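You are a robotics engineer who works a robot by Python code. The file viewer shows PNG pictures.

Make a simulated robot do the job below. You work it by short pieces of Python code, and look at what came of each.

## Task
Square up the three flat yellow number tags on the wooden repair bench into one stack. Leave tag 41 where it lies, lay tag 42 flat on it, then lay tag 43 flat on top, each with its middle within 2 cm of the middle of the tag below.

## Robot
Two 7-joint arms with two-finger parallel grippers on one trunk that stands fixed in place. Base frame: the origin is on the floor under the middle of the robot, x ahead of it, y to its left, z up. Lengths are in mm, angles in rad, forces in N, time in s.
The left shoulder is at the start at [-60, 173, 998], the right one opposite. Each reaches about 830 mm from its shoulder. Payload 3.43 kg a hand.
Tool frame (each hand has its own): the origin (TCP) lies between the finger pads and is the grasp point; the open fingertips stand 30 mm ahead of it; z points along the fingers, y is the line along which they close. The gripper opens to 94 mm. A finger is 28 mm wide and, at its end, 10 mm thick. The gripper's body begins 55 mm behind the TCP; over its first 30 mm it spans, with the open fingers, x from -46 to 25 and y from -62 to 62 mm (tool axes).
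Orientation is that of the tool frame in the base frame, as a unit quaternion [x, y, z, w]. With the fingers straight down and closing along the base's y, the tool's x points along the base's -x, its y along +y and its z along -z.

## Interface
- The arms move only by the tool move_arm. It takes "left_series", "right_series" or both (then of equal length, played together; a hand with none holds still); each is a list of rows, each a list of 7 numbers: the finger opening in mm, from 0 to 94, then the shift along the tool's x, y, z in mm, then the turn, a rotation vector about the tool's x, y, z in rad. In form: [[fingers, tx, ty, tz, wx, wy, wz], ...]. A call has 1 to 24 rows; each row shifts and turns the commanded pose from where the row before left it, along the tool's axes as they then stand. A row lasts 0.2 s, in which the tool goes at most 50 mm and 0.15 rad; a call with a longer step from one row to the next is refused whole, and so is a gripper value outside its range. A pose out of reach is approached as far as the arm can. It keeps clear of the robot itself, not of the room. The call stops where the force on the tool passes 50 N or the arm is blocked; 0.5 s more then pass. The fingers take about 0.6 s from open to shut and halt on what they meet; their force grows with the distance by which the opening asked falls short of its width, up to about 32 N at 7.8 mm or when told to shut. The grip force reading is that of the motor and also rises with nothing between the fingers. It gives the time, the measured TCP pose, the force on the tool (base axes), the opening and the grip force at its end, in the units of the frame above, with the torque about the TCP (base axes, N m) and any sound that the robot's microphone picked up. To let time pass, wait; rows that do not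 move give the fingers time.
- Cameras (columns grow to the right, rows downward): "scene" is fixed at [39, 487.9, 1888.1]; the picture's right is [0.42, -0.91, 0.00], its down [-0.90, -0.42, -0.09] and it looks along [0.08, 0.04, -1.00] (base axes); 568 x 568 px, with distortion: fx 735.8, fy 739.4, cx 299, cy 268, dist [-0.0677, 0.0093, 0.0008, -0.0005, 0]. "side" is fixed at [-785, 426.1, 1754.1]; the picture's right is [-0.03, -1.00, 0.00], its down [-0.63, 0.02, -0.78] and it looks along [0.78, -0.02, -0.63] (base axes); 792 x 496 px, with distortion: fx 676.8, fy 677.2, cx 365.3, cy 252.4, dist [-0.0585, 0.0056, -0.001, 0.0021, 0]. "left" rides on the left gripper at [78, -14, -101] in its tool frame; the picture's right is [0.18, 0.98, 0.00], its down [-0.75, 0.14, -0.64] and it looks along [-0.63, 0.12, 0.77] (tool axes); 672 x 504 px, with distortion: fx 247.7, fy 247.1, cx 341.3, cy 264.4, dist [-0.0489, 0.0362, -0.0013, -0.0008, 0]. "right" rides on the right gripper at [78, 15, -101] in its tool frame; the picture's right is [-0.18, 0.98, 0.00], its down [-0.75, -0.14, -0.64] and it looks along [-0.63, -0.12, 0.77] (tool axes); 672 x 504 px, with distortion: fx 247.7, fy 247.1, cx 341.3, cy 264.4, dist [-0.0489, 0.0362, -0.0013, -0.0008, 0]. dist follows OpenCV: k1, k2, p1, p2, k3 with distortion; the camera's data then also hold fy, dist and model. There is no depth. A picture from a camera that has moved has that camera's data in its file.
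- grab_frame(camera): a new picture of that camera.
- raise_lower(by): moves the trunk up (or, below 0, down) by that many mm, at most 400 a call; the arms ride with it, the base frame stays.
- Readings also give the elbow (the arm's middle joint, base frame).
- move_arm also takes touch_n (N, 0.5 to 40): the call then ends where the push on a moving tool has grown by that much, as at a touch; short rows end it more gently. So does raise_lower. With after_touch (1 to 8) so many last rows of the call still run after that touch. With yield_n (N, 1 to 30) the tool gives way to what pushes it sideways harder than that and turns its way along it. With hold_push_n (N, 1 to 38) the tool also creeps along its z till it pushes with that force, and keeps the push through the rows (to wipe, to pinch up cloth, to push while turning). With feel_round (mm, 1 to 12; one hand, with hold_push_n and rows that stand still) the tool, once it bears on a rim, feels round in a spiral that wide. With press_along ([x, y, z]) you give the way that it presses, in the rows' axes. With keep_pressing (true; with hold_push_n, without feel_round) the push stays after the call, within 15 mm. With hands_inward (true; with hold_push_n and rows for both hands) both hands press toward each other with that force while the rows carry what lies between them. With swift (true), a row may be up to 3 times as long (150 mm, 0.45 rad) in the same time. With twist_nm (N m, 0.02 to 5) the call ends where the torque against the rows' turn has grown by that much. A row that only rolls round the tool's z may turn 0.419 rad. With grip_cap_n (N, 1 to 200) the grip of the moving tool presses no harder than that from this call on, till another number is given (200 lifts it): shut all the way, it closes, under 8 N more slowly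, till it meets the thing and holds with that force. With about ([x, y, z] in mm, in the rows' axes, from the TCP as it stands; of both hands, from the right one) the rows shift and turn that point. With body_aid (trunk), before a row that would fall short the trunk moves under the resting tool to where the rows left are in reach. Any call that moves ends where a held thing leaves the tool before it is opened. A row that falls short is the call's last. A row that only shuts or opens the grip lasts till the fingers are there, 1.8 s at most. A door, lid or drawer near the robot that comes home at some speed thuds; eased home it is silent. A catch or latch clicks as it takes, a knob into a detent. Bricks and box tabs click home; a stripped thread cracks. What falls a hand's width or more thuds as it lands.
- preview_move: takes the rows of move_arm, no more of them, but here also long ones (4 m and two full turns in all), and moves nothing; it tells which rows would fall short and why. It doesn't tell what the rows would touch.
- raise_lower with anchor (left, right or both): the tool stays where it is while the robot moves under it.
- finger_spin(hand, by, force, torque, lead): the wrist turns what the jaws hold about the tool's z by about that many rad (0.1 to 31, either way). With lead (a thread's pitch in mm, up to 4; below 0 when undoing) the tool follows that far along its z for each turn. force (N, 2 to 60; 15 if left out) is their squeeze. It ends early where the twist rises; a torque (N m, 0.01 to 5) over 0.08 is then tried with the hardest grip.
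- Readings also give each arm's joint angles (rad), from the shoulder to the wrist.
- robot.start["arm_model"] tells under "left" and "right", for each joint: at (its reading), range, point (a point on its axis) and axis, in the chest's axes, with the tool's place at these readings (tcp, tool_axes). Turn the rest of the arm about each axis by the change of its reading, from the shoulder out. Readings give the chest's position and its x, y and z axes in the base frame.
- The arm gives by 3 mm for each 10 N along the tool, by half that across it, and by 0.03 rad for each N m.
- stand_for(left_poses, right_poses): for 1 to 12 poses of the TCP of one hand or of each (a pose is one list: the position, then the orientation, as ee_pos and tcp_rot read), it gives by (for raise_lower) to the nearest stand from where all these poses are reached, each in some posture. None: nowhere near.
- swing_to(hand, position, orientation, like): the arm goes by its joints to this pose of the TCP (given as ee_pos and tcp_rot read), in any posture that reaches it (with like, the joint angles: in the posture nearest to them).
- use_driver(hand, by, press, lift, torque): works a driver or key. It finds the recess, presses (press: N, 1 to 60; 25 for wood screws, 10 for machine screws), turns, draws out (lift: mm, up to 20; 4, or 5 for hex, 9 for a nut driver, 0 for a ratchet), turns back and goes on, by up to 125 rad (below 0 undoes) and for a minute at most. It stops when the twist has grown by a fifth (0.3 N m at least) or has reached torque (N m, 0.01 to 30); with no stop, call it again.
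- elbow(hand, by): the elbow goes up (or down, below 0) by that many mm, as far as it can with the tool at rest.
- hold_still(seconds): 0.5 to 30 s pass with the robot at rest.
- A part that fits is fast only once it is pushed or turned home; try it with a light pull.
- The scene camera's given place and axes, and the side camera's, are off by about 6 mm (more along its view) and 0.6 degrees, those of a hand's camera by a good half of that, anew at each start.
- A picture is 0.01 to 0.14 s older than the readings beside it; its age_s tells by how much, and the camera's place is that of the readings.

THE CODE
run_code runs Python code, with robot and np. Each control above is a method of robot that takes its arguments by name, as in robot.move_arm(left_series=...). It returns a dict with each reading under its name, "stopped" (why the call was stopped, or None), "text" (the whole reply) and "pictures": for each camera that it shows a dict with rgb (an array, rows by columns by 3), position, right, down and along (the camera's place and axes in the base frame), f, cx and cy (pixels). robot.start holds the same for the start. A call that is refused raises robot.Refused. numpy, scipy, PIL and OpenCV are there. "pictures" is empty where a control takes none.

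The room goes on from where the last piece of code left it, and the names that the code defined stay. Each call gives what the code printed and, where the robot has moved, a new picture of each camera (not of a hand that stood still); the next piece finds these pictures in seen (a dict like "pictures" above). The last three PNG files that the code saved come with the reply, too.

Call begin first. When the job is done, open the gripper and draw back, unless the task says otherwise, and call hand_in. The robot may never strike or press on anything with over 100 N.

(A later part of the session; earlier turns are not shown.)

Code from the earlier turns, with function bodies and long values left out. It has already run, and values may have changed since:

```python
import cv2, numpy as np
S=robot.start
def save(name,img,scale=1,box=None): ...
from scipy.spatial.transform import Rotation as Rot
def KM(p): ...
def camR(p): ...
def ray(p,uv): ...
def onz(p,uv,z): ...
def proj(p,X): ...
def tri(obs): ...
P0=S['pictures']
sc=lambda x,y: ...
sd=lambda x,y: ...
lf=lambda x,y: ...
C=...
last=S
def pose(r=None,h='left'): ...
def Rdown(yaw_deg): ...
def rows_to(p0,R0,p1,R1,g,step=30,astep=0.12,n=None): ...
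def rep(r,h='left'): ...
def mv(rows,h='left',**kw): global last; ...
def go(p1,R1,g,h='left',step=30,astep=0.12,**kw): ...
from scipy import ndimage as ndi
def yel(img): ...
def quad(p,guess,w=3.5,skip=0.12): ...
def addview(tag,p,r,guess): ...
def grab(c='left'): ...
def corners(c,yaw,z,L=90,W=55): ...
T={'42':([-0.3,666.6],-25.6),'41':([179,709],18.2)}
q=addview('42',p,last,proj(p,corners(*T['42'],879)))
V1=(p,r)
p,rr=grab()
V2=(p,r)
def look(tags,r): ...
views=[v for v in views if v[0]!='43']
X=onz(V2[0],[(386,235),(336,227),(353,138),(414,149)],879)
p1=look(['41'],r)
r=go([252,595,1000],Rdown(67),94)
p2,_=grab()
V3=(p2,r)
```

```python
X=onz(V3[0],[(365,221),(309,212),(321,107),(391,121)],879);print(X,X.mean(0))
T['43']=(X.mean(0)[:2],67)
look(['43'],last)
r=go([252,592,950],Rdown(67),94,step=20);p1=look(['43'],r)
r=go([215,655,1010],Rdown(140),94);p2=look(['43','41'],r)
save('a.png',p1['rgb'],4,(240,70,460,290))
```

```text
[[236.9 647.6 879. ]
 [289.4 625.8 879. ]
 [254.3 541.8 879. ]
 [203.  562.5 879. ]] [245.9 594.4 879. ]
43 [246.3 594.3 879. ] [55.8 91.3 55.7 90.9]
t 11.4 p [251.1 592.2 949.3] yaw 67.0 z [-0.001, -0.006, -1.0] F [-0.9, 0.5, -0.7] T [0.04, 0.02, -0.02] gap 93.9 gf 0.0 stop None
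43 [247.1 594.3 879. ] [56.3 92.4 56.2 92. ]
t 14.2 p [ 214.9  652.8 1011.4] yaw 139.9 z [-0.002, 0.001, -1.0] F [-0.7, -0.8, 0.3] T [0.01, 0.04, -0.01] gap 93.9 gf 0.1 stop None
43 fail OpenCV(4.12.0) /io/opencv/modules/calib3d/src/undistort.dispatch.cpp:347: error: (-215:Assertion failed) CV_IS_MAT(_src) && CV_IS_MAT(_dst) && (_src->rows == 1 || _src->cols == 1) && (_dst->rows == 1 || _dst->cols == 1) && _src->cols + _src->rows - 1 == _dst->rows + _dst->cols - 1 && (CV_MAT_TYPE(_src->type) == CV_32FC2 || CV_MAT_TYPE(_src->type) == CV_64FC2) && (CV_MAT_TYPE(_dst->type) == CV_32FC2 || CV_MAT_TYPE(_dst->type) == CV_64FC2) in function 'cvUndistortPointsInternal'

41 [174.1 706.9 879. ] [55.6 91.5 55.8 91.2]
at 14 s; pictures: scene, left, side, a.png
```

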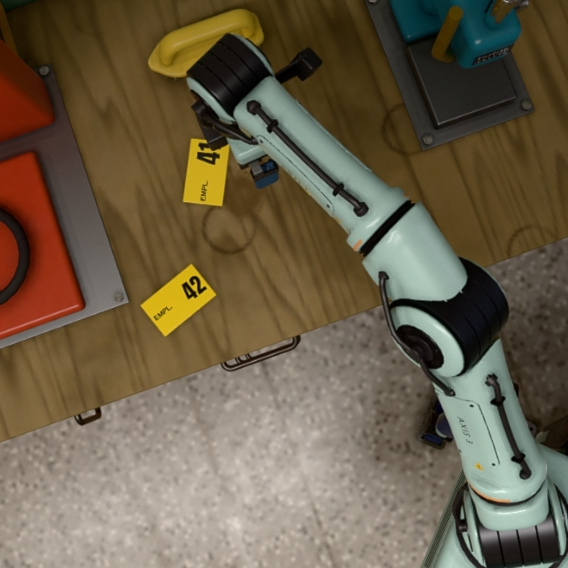

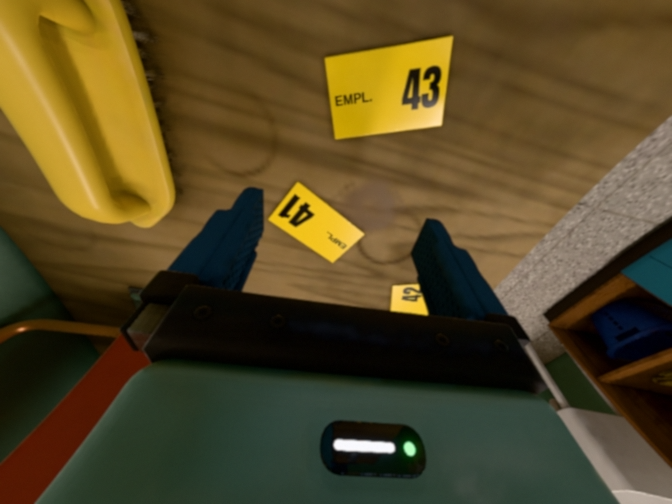

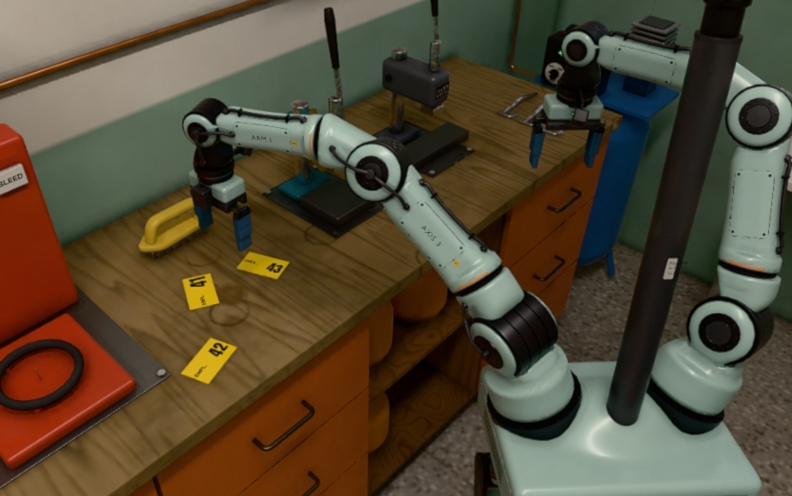

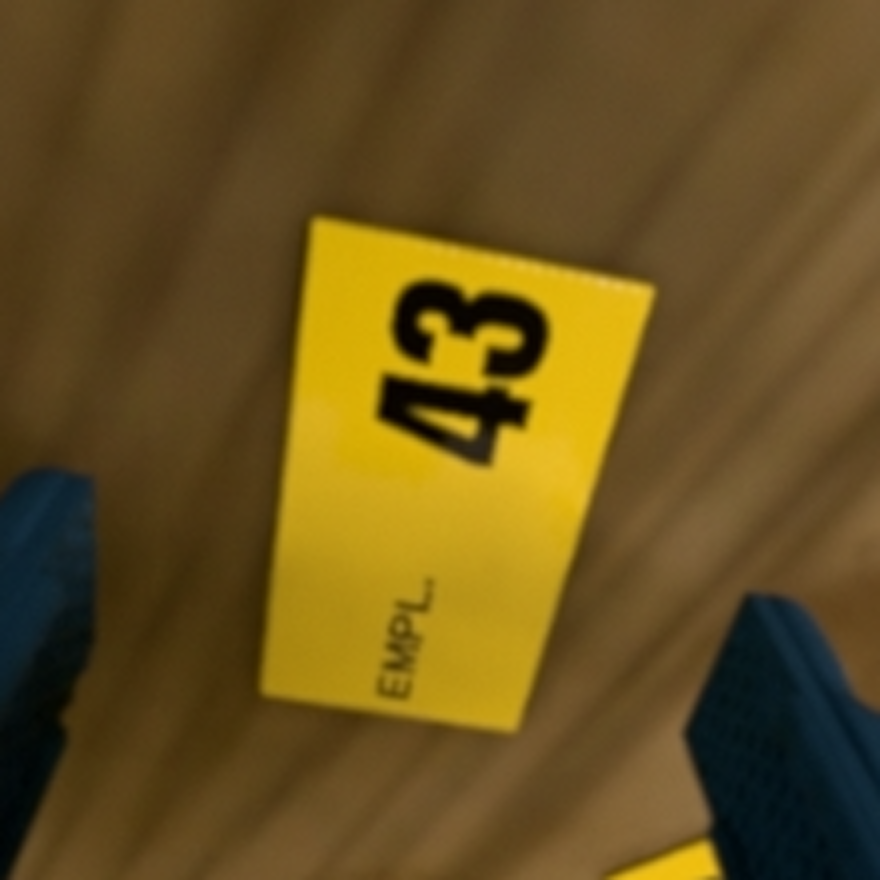

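```python
from scipy.optimize import least_squares
addview('43',p2,last,[(334,139),(325,57),(453,36),(442,126)])
def corr(p,x):
    R=camR(p);R2=Rot.from_rotvec(x[3:6]).as_matrix()@R
    q=dict(p);q['position']=np.array(p['position'])+x[:3]@R;q['right'],q['down'],q['along']=R2;return q
names=['41','42','43']
def res(x):
    o=[]
    for t,p,_,q in views:
        i=names.index(t);a=x[9+3*i:12+3*i]
        o.append((proj(corr(p,x),corners(a[:2],a[2],x[6],x[7],x[8]))-q).ravel())
    o.append(x[:3]/3*.5);o.append(x[3:6]/.006*.5)
    return np.concatenate(o)
x0=np.r_[np.zeros(6),879,90,55,[v for t in names for v in (*T[t][0],T[t][1])]]
s=least_squares(res,x0,x_scale=np.r_[1,1,1,.004,.004,.004,np.ones(12)],loss='soft_l1');xs=s.x
print(np.round(xs,4).tolist());print([ (v[0],round(float(np.abs(e).max()),1)) for v,e in zip(views,s.fun[:-6].reshape(-1,8))])
for i,t in enumerate(names):T[t]=(xs[9+3*i:11+3*i],xs[11+3*i])
r=go([130,570,935],Rdown(-25),0)
r=go([130,570,920],Rdown(-25),0,step=5)
r=mv([[0,0,0,1,0,0,0]]*18,touch_n=2);print(r['text'])
```

```text
[-2.1392, -0.3332, 0.8661, 0.0006, -0.0009, -0.0042, 879.5112, 90.8147, 55.4421, 175.7715, 707.9022, 18.5334, 0.3302, 664.7958, -25.7699, 248.7448, 593.7611, 67.1108]
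[('42', 0.3), ('42', 1.2), ('42', 1.1), ('42', 0.5), ('41', 1.2), ('41', 0.7), ('43', 1.2), ('43', 1.1), ('41', 0.6), ('43', 1.2)]
t 19.5 p [131.4 572.2 933.2] yaw -25.2 z [0.004, 0.001, -1.0] F [0.0, 0.2, -0.2] T [-0.01, -0.01, 0.01] gap 0.0 gf 25.6 stop None
t 20.7 p [130.1 569.3 919.3] yaw -25.0 z [-0.0, -0.002, -1.0] F [0.8, -0.8, 0.6] T [-0.01, 0.0, 0.01] gap 0.0 gf 24.7 stop None
t 23.7 p [129.9 570.8 910.2] yaw -25.0 z [-0.0, -0.002, -1.0] F [-0.2, 0.4, 0.7] T [0.0, 0.0, -0.01] gap 0.0 gf 24.7 stop stopped in row 12 (left hand): the force on the tool changed by as much as was asked; the commanded pose now lies on the row's line, as far along as the tool got
time_s: 23.7
left_ee_pos: [129.9, 570.8, 910.2]
left_tcp_rot: [0.216, 0.976, -0.001, 0.0]
left_wrist_force: [-0.2, 0.4, 0.7]
left_wrist_torque: [0.0, 0.0, -0.01]
left_finger_gap: 0.0
left_gripper_force: 24.7
left_joint angles: [0.639, 0.12, -0.49, 1.733, 0.049, 0.927, -1.6]
left_elbow: [27.4, 330.7, 1265.4]
right_ee_pos: [296.0, 21.9, 1106.4]
right_tcp_rot: [0.0, 1.0, 0.0, 0.0]
right_wrist_force: [-0.5, 0.2, -0.1]
right_wrist_torque: [0.04, 0.01, 0.01]
right_finger_gap: 94.0
right_gripper_force: 0.1
right_joint angles: [-0.691, 0.323, 0.129, 1.438, -0.387, 1.543, 0.834]
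right_elbow: [87.4, -188.5, 1284.5]
left joints allow a turn about the tool's z of: [1.396, -5.411]
trunk travel left (down, up): [-275.0, 60.0]
chest position: [-89.8, 0.3, 1002.1]
chest axes: [[0.9891, 0.0, -0.1472], [0.0, 1.0, 0.0], [0.1472, 0.0, 0.9891]]
stopped in row 12 (left hand): the force on the tool changed by as much as was asked; the commanded pose now lies on the row's line, as far along as the tool got
at 24 s; pictures: scene, left, side
```

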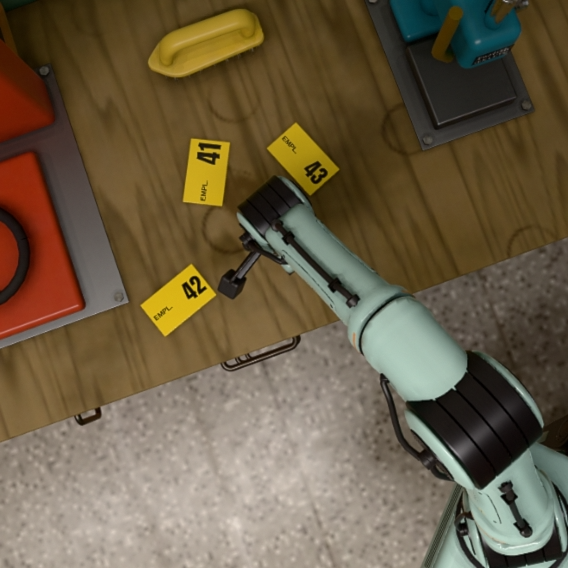

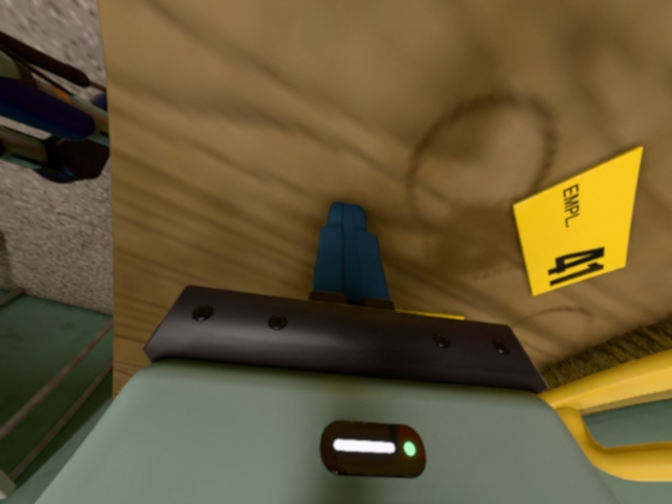

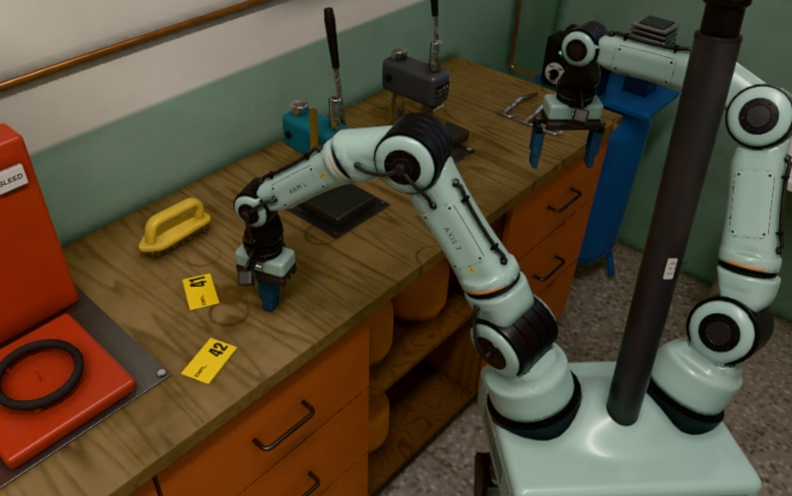

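```python
def still(g,n=4,**kw): return mv([[g,0,0,0,0,0,0]]*n,**kw)
def dz(g,d,n=4,**kw): return mv([[g,0,0,d,0,0,0]]+[[g,0,0,0,0,0,0]]*n,**kw)
still(0)
for i in range(3): dz(0,0.5)
save('a.png',seen['left']['rgb'],6,(490,130,660,310))
mv([[0,0,0,-10,0,0,0]]*2)
r=go([0.3,664.8,930],Rdown(-25.8),0)
r=go([0.3,664.8,918],Rdown(-25.8),0,step=4)
r=mv([[0,0,0,.7,0,0,0]]*15,touch_n=2)
still(0)
for i in range(3): dz(0,0.5)
```

```text
t 24.6 p [130.  570.8 910.2] yaw -25.0 z [-0.002, -0.002, -1.0] F [0.5, -0.1, 0.2] T [0.0, -0.01, 0.01] gap 0.0 gf 24.7 stop None
t 25.9 p [130.  570.4 910.2] yaw -25.0 z [-0.002, 0.0, -1.0] F [-0.8, 0.3, 3.3] T [0.02, -0.01, 0.01] gap 0.0 gf 25.8 stop None
t 27.0 p [130.  570.3 910.2] yaw -25.0 z [0.002, 0.002, -1.0] F [1.5, 1.8, 2.4] T [0.0, -0.05, 0.01] gap 0.0 gf 24.6 stop None
t 28.1 p [130.  570.4 910.2] yaw -25.0 z [0.0, 0.0, -1.0] F [2.4, 0.0, 5.1] T [-0.03, -0.04, 0.0] gap 0.0 gf 24.7 stop None
t 29.1 p [129.8 568.6 928. ] yaw -25.0 z [0.0, 0.0, -1.0] F [-0.7, 0.2, -0.2] T [0.01, 0.0, -0.01] gap 0.0 gf 24.6 stop None
t 30.8 p [ -2.2 667.  933.1] yaw -25.5 z [-0.001, -0.004, -1.0] F [0.6, -0.3, 0.7] T [0.03, -0.01, 0.01] gap 0.0 gf 25.3 stop None
t 32.0 p [  4.7 661.9 915.7] yaw -25.8 z [-0.005, 0.005, -1.0] F [0.1, 0.1, -0.3] T [0.02, -0.04, 0.0] gap 0.0 gf 25.1 stop None
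t 33.8 p [  3.1 663.9 914.3] yaw -25.9 z [-0.003, 0.007, -1.0] F [-0.2, 0.1, 0.1] T [0.02, 0.04, -0.01] gap 0.0 gf 25.1 stop stopped in row 6 (left hand): the force on the tool changed by as much as was asked; the commanded pose now lies on the row's line, as far along as the tool got
t 34.6 p [  3.1 663.9 914.3] yaw -26.0 z [-0.007, 0.006, -1.0] F [0.1, -1.0, 0.0] T [0.02, -0.02, 0.02] gap 0.0 gf 25.2 stop None
t 35.7 p [  3.2 663.9 914.3] yaw -26.0 z [-0.007, 0.006, -1.0] F [0.1, 1.6, -0.4] T [-0.03, 0.01, -0.01] gap 0.0 gf 25.2 stop None
t 36.8 p [  3.2 663.9 914.3] yaw -26.0 z [-0.007, 0.006, -1.0] F [-0.4, 0.0, -0.6] T [0.0, 0.01, 0.03] gap 0.0 gf 25.3 stop None
t 37.9 p [  3.1 663.9 914.1] yaw -26.1 z [-0.003, 0.007, -1.0] F [-0.1, -0.5, 4.5] T [-0.02, -0.02, -0.06] gap 0.0 gf 25.1 stop None
at 38 s; pictures: scene, left, side, a.png
```

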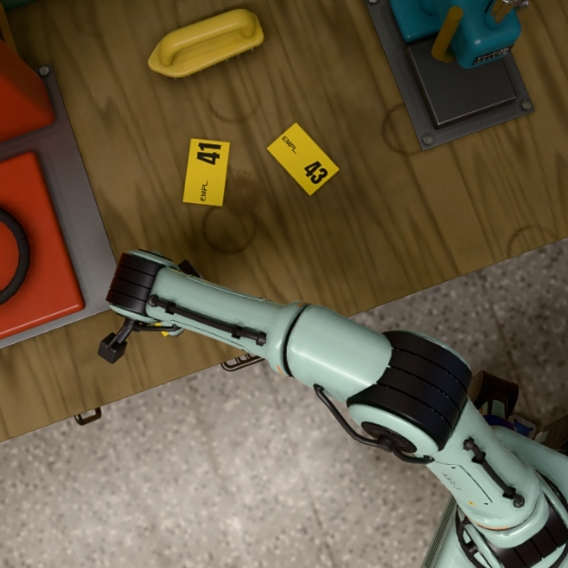

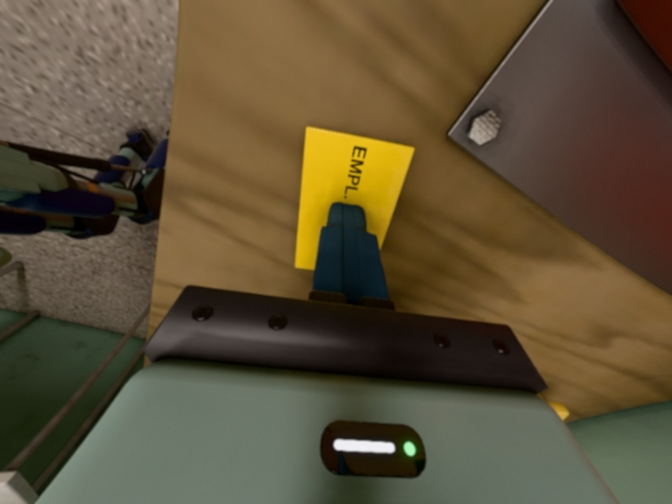

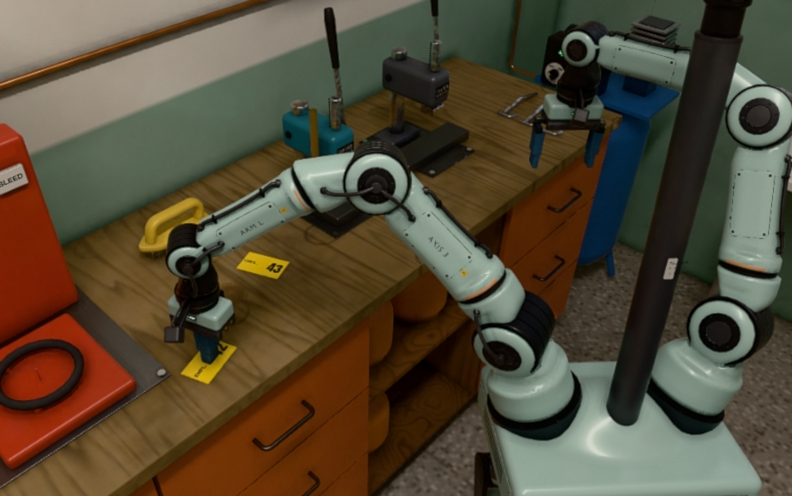

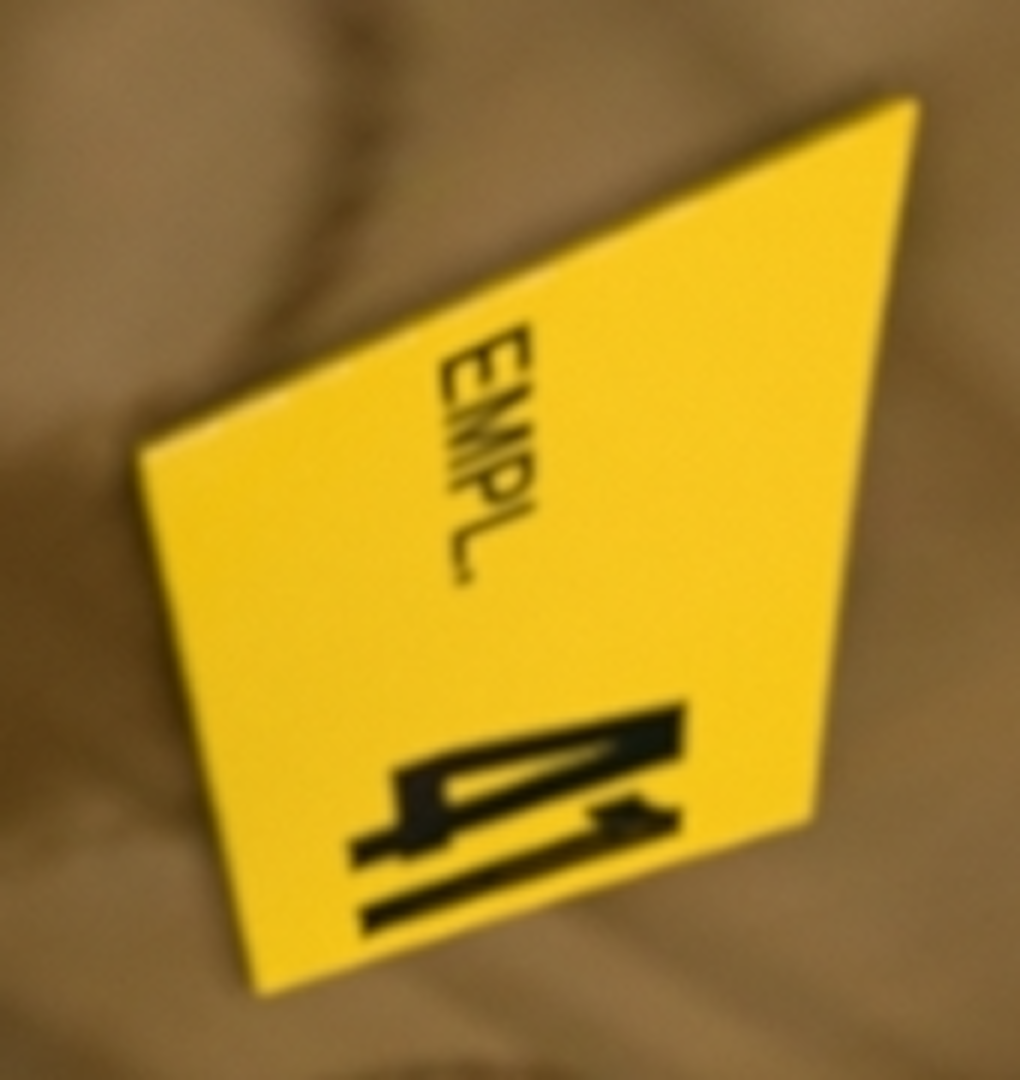

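```python
mv([[0,0,0,-6,0,0,0]]*2)
mv([[74,0,0,0,0,0,0]]*4)
r=go([0.3,664.8,921],Rdown(-25.8),74,step=2)
p,_=grab()
def tagpose(p,guess,z=879.5):
    pc=corr(p,xs);q=quad(p,guess);X=onz(pc,q,z);u=(X[0]+X[1]-X[2]-X[3])
    return X.mean(0),np.degrees(np.arctan2(u[1],u[0])),np.round([np.linalg.norm(X[i]-X[(i+1)%4]) for i in range(4)],1),q
def tool(X,r=None):
    p,R=pose(r);return R.inv().apply(np.array(X)-p)
c,y,l,q=tagpose(p,proj(corr(p,xs),corners(*T['42'],879.5)));print(c,y,l,tool(c))
r=mv([[74,0,0,.8,0,0,0]]*18,touch_n=2.5)
still(74)
```

```text
t 38.9 p [  4.1 663.9 923.3] yaw -25.9 z [-0.005, 0.005, -1.0] F [0.9, -0.5, -0.2] T [0.0, -0.05, 0.03] gap 0.0 gf 24.8 stop None
t 40.2 p [  4.1 664.  923.6] yaw -25.9 z [-0.005, 0.005, -1.0] F [-1.0, 0.3, 0.1] T [0.05, -0.02, 0.0] gap 73.8 gf 0.0 stop None
t 41.4 p [ -1.2 664.8 920.6] yaw -25.9 z [0.009, 0.002, -1.0] F [-0.3, 0.2, 0.3] T [-0.02, 0.03, 0.0] gap 73.8 gf 0.1 stop None
[ -0.1 663.7 879.5] -25.75471306156802 [55.4 90.9 55.3 91.4] [-1.2 -0.8 41.1]
t 45.4 p [ -2.4 664.1 910.2] yaw -26.0 z [0.006, 0.001, -1.0] F [0.5, -0.1, 0.0] T [-0.02, 0.03, 0.0] gap 73.7 gf 0.0 stop stopped in row 17 (left hand): the force on the tool changed by as much as was asked; the commanded pose now lies on the row's line, as far along as the tool got
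t 46.2 p [ -2.4 664.1 910.3] yaw -26.0 z [0.007, 0.003, -1.0] F [-0.4, -0.2, 0.0] T [0.0, 0.0, 0.01] gap 73.7 gf 0.1 stop None
at 46 s; pictures: scene, left, side
```

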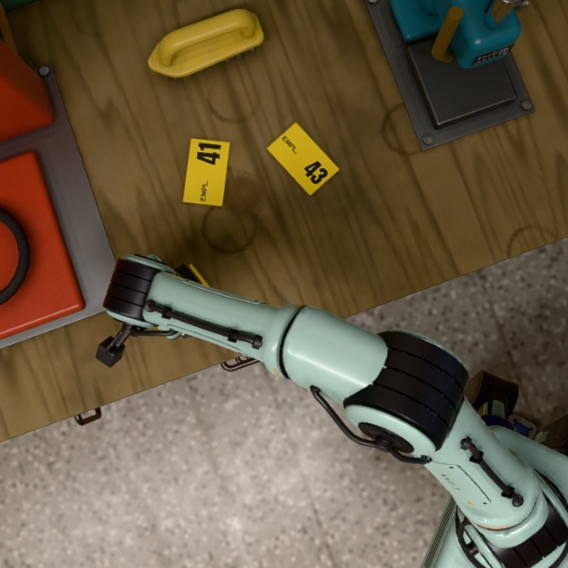

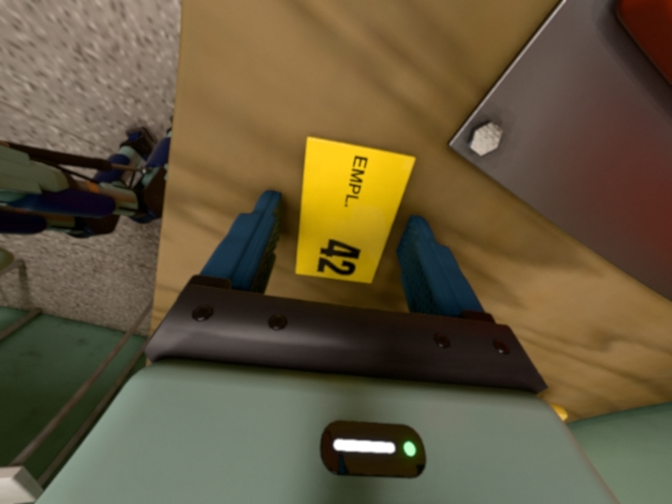

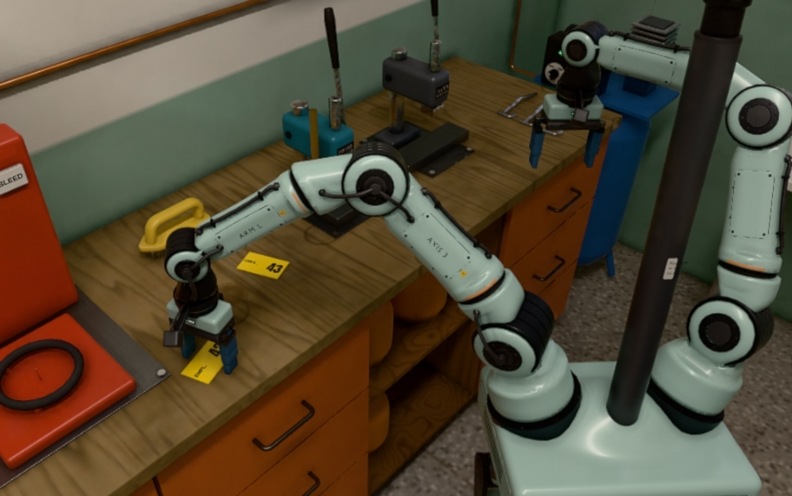

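```python
mv([[62,0,0,0,0,0,0]]*3,grip_cap_n=10)
mv([[0,0,0,0,0,0,0]]*5,grip_cap_n=10)
p,_=grab();save('a.png',p['rgb'],4,(240,90,460,310))
G0=tagpose(p,proj(corr(p,xs),corners(*T['42'],879.5)));print(G0,tool(G0[0]))
if 50<last['left_finger_gap']<57:
    mv([[0,0,0,-2,0,0,0]]*4+[[0,0,0,-5,0,0,0]]*3)
    p,_=grab();save('b.png',p['rgb'],4,(240,90,460,310));print(quad(p,G0[3]))
```

```text
t 47.6 p [ -2.4 664.1 910.3] yaw -25.9 z [0.007, 0.003, -1.0] F [0.1, 0.4, -0.4] T [-0.01, 0.01, 0.01] gap 61.5 gf 0.1 stop None
t 49.4 p [ -2.4 664.1 910.3] yaw -25.9 z [0.006, 0.001, -1.0] F [-0.7, 0.2, -0.1] T [0.0, -0.04, 0.01] gap 54.3 gf 9.1 stop None
Traceback (most recent call last):
  File "code11", line 5, in <module>
    G0=tagpose(p,proj(corr(p,xs),corners(*T['42'],879.5)));print(G0,tool(G0[0]))
  File "code10", line 7, in tagpose
    pc=corr(p,xs);q=quad(p,guess);X=onz(pc,q,z);u=(X[0]+X[1]-X[2]-X[3])
                    ~~~~^^^^^^^^^
  File "code4", line 22, in quad
    u=cv2.undistortPointsIter(np.array(pts).reshape(-1,1,2),K,D,None,None,(3,100,1e-9)).reshape(-1,2)
      ~~~~~~~~~~~~~~~~~~~~~~~^^^^^^^^^^^^^^^^^^^^^^^^^^^^^^^^^^^^^^^^^^^^^^^^^^^^^^^^^^
cv2.error: OpenCV(4.12.0) /io/opencv/modules/calib3d/src/undistort.dispatch.cpp:347: error: (-215:Assertion failed) CV_IS_MAT(_src) && CV_IS_MAT(_dst) && (_src->rows == 1 || _src->cols == 1) && (_dst->rows == 1 || _dst->cols == 1) && _src->cols + _src->rows - 1 == _dst->rows + _dst->cols - 1 && (CV_MAT_TYPE(_src->type) == CV_32FC2 || CV_MAT_TYPE(_src->type) == CV_64FC2) && (CV_MAT_TYPE(_dst->type) == CV_32FC2 || CV_MAT_TYPE(_dst->type) == CV_64FC2) in function 'cvUndistortPointsInternal'
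at 49 s; pictures: scene, left, side, a.png
```

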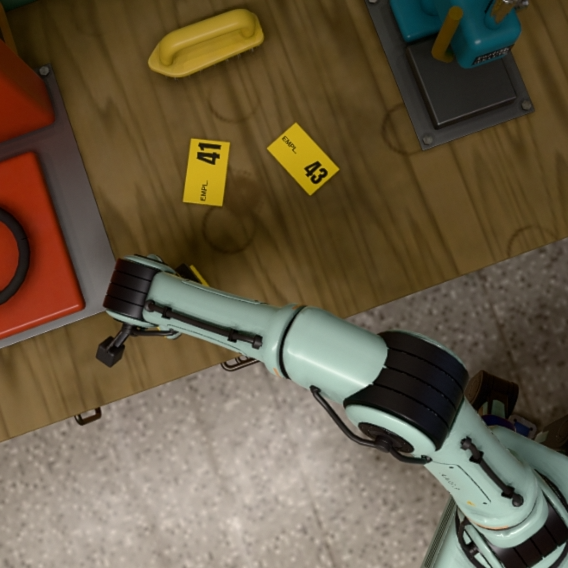

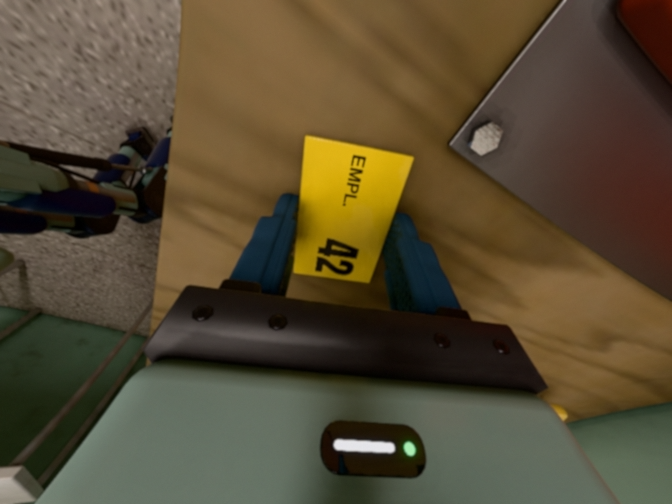

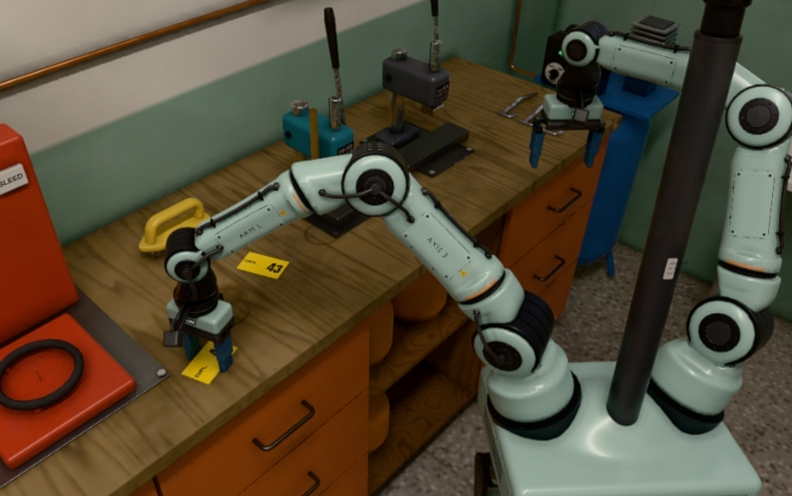

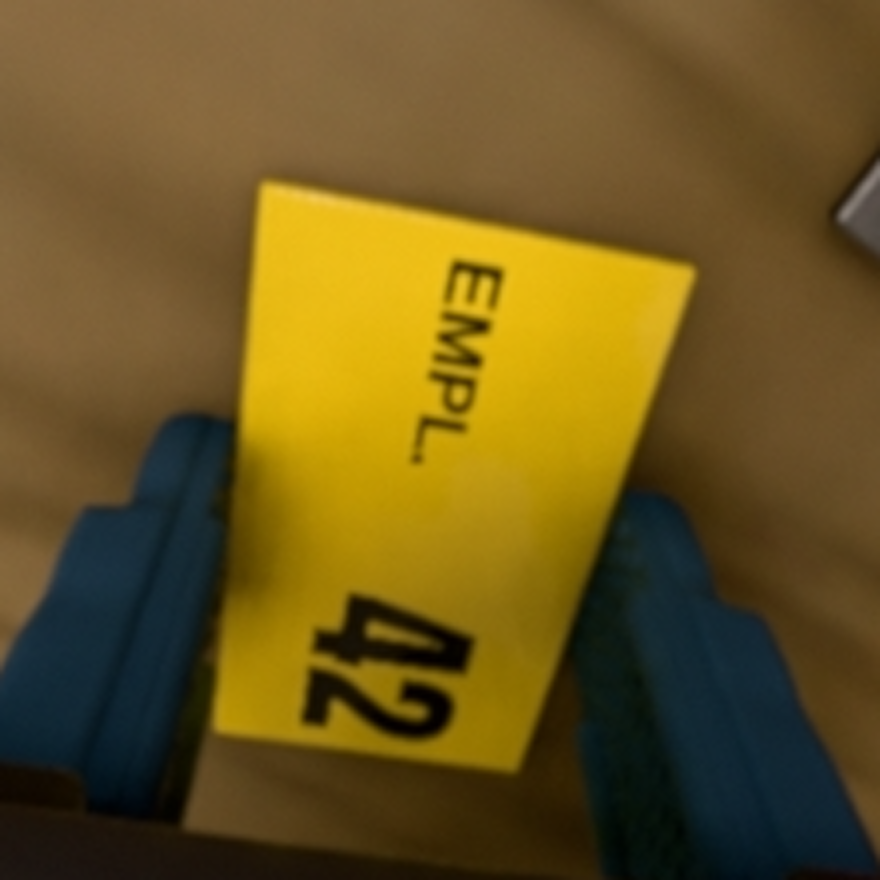

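```python
p,_=grab()
G0=tagpose(p,[(369.5,283),(293,273),(305,135),(414,156.5)]);print(G0,tool(G0[0]))
H42=tool(G0[0])
mv([[0,0,0,-2,0,0,0]]*4+[[0,0,0,-5,0,0,0]]*4)
p,_=grab();save('b.png',p['rgb'],4,(240,90,460,310));print(quad(p,G0[3]))
```

```text
(array([ -1.1, 661.9, 879.5]), np.float64(-26.25510535958172), array([56.4, 91.7, 55.7, 92.2]), array([[368.9, 282.8],
       [292.5, 272.4],
       [304.8, 134.6],
       [413.8, 156.3]])) [-2.  -1.5 30.8]
t 51.5 p [ -1.4 663.4 937.1] yaw -26.0 z [0.007, 0.003, -1.0] F [0.6, 0.0, 0.0] T [0.06, 0.0, 0.01] gap 54.3 gf 8.4 stop None
[[368.9 282.8]
 [292.5 272.2]
 [304.8 134. ]
 [413.9 156. ]]
at 52 s; pictures: scene, left, side, b.png
```

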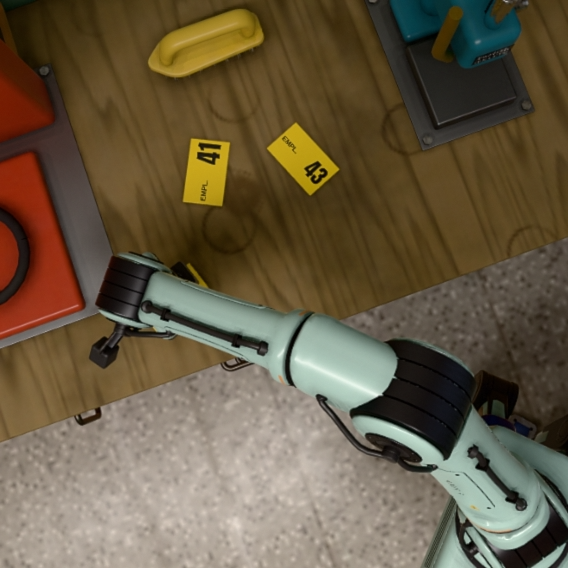

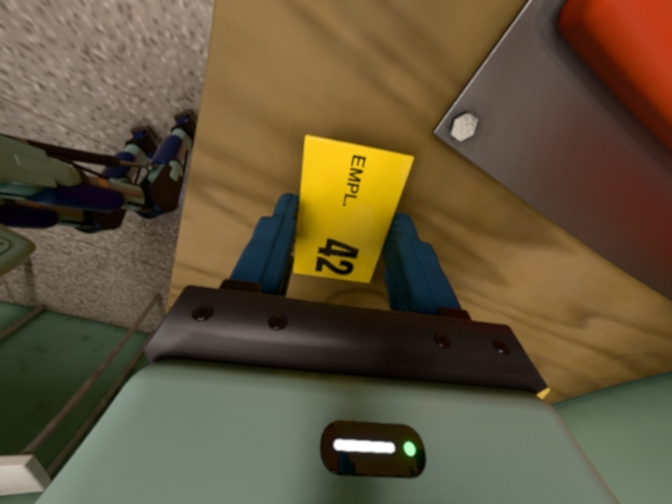

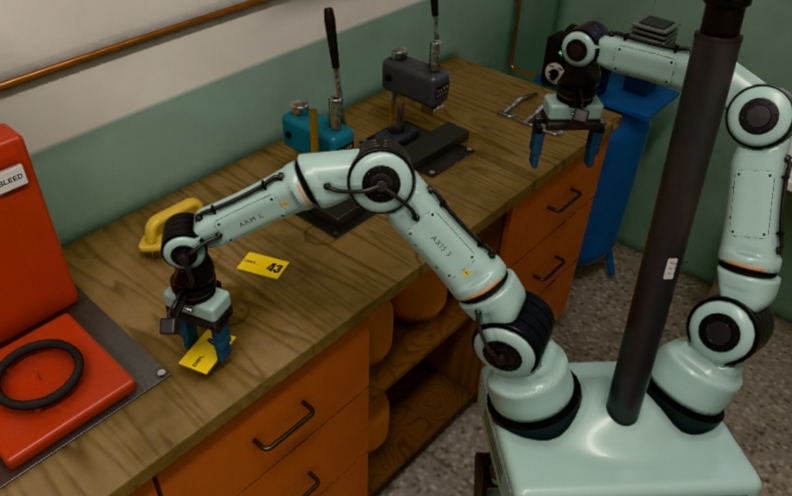

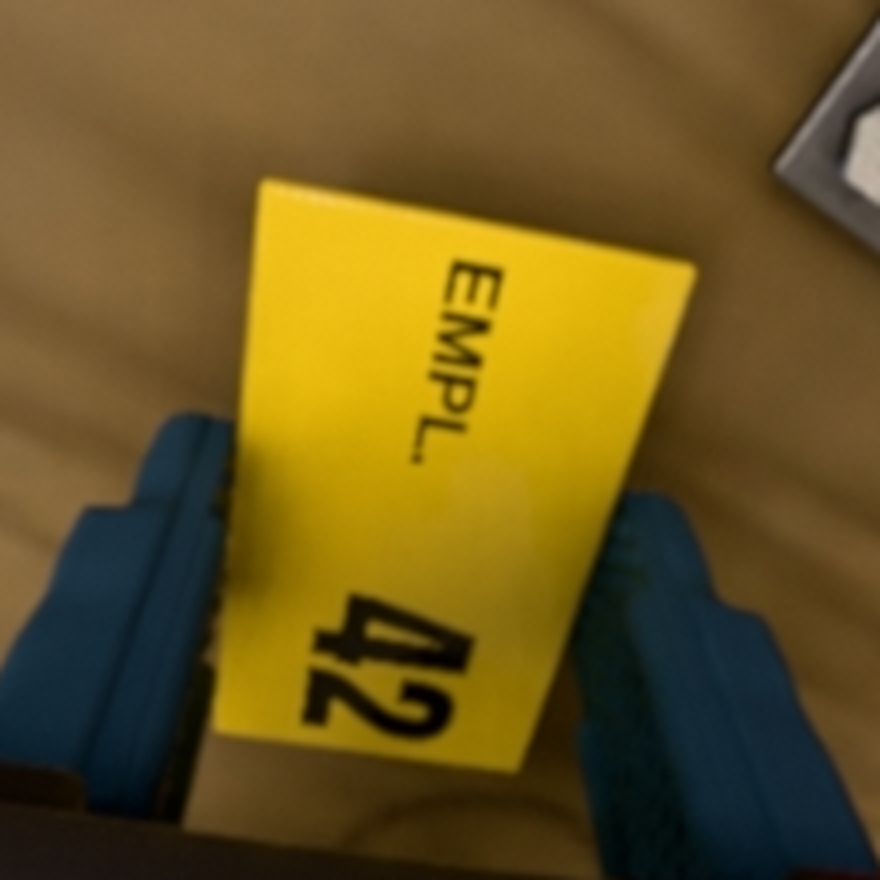

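```python
R41=Rdown(18.8)
tgt=np.r_[T['41'][0],0]-R41.apply([H42[0],H42[1],0]);print(tgt)
r=go([tgt[0],tgt[1],942],R41,0,step=12,astep=.06)
def nudge(p1,R1,g,k=0.7,n=3,**kw):
    p0,R0=pose();rv=(R0.inv()*R1).as_rotvec()*k
    return mv(rows_to(p0,R0,p0+(np.array(p1)-p0)*k,R0*Rot.from_rotvec(rv),g,n=n),**kw)
r=mv([[0,0,0,4,0,0,0]]*4)
p,_=grab();save('b.png',p['rgb'],4,(240,90,460,310));print(quad(p,G0[3]))
```

```text
[173.4 708.6   0. ]
t 55.2 p [173.4 707.8 942.6] yaw 18.8 z [-0.004, -0.001, -1.0] F [-0.4, 0.2, -0.7] T [0.02, -0.02, 0.05] gap 54.3 gf 8.8 stop None
t 56.5 p [173.1 708.9 928.5] yaw 18.6 z [-0.002, 0.002, -1.0] F [0.0, 0.8, -1.5] T [0.02, 0.03, 0.02] gap 54.3 gf 8.6 stop None
[[368.9 282.4]
 [292.5 272.4]
 [304.9 135.8]
 [413.1 158.6]]
at 56 s; pictures: scene, left, side, b.png
```

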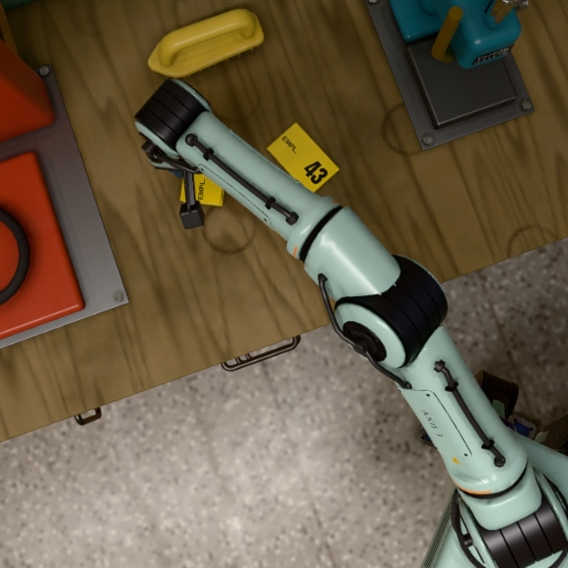

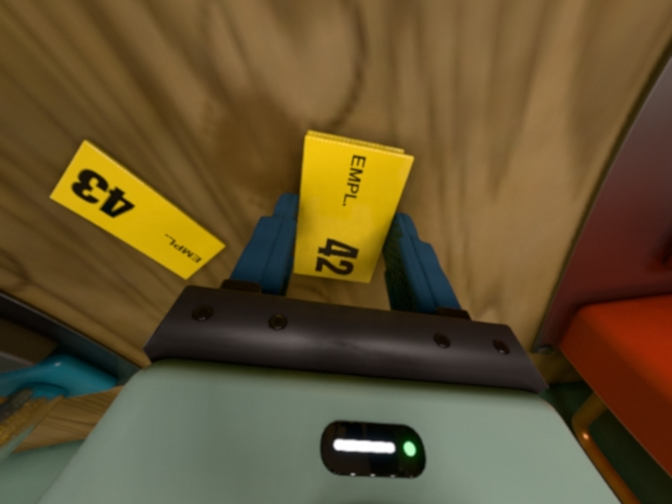

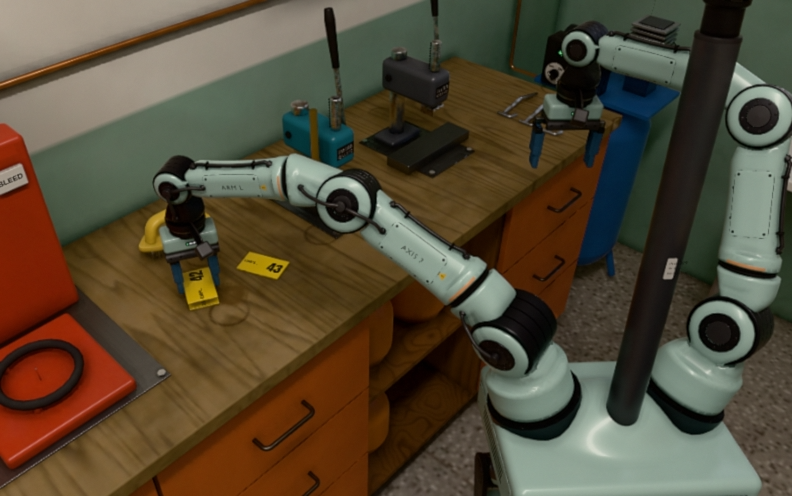

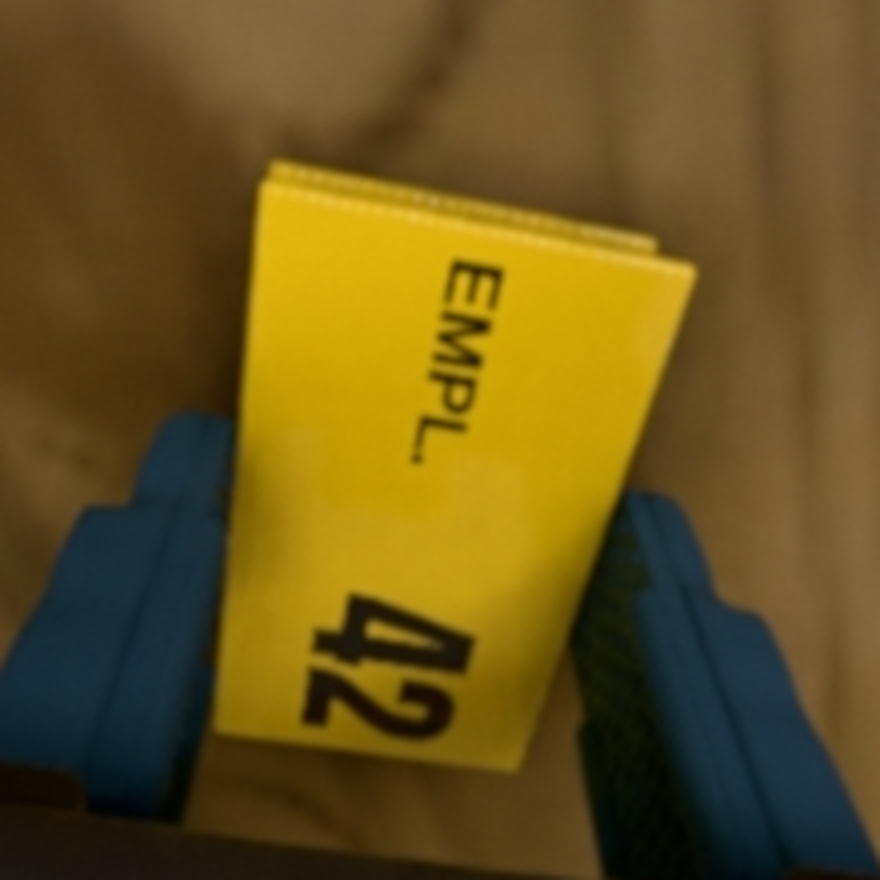

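```python
print(onz(corr(p,xs),[(240+272.5/4-.5,90+158.5/4-.5),(240+657.5/4-.5,90+238.5/4-.5)],879.5),corners(*T['41'],879.5)[2:])
r=mv([[0,0,0,2,0,0,0]]*4)
r=mv([[0,0,0,.6,0,0,0]]*18,touch_n=2)
still(0)
p,_=grab();save('b.png',p['rgb'],4,(240,90,460,310))
```

```text
[[141.2 665.4 879.5]
 [123.9 717.4 879.5]] [[141.8 667.5 879.5]
 [124.4 719.7 879.5]]
t 57.6 p [171.8 708.8 918.5] yaw 18.6 z [-0.002, 0.002, -1.0] F [0.3, -0.5, -0.2] T [0.0, 0.02, 0.0] gap 54.3 gf 8.7 stop None
t 60.4 p [174.2 708.5 914.2] yaw 18.6 z [-0.002, 0.002, -1.0] F [-0.1, 0.4, 0.8] T [0.04, -0.03, 0.0] gap 54.3 gf 8.9 stop stopped in row 11 (left hand): the force on the tool changed by as much as was asked; the commanded pose now lies on the row's line, as far along as the tool got
t 61.3 p [174.1 708.5 914.3] yaw 18.6 z [-0.002, 0.002, -1.0] F [-0.3, 0.0, 1.1] T [0.02, 0.0, -0.05] gap 54.3 gf 9.1 stop None
at 61 s; pictures: scene, left, side, b.png
```

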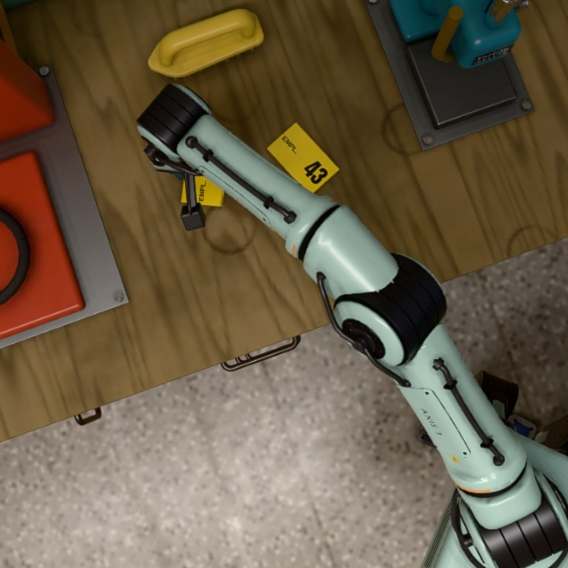

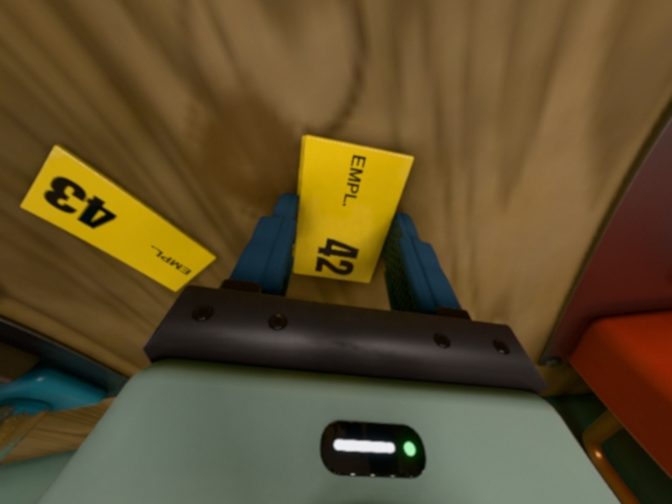

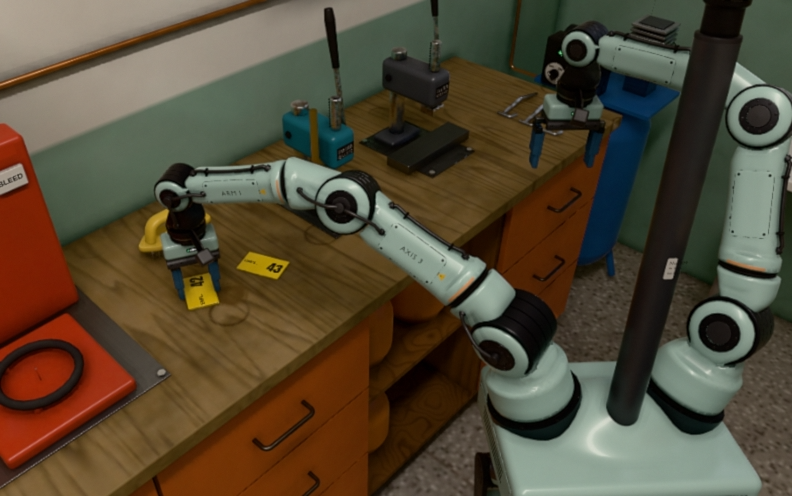

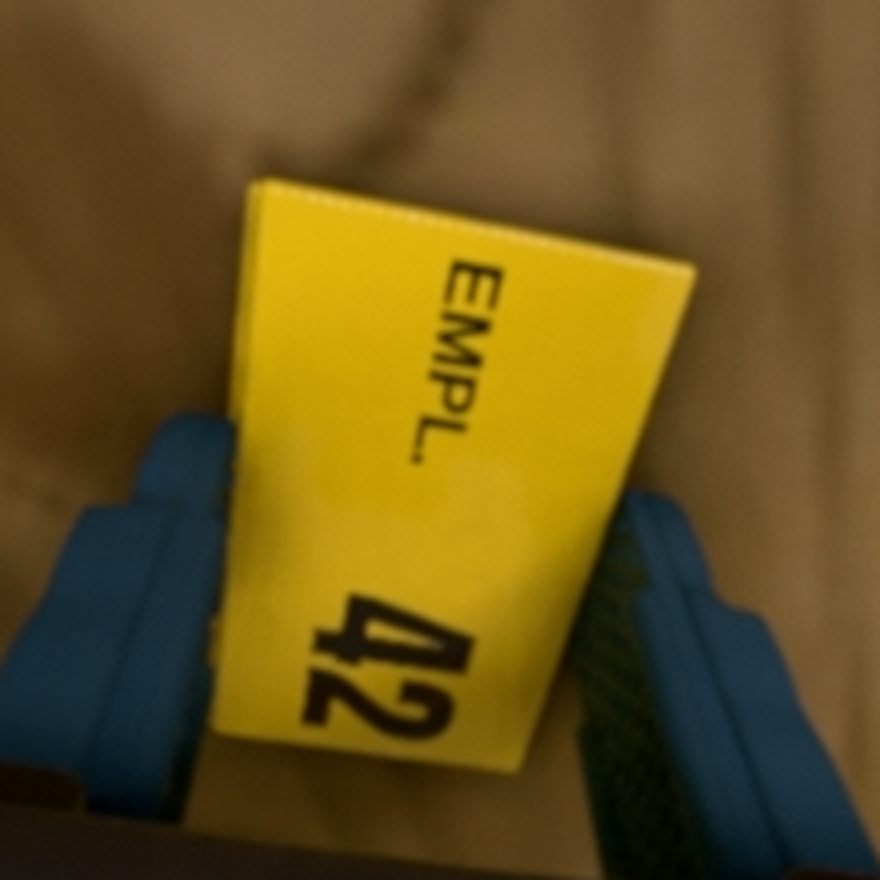

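```python
r=mv([[0,0,0,-2,0,0,0]]*2+[[0,0.2,-1,0,0,0,0]]*2+[[0,0,0,0,0,0,0]]*2)
r=mv([[0,0,0,.5,0,0,0]]*16,touch_n=2)
still(0)
p,_=grab();save('b.png',p['rgb'],4,(240,90,460,310))
```

```text
t 62.8 p [174.5 706.7 917.3] yaw 18.8 z [-0.004, -0.001, -1.0] F [-0.4, -0.5, -0.2] T [0.0, 0.0, 0.02] gap 54.3 gf 8.6 stop None
t 65.8 p [175.4 706.9 913.1] yaw 18.8 z [-0.002, -0.0, -1.0] F [0.5, -0.1, 0.6] T [-0.02, 0.03, 0.0] gap 54.3 gf 9.0 stop stopped in row 13 (left hand): the force on the tool changed by as much as was asked; the commanded pose now lies on the row's line, as far along as the tool got
t 66.6 p [172.9 707.8 914.1] yaw 18.8 z [-0.004, 0.001, -1.0] F [0.6, 0.1, 0.7] T [-0.01, 0.01, 0.03] gap 54.3 gf 8.2 stop None
at 67 s; pictures: scene, side, b.png
```

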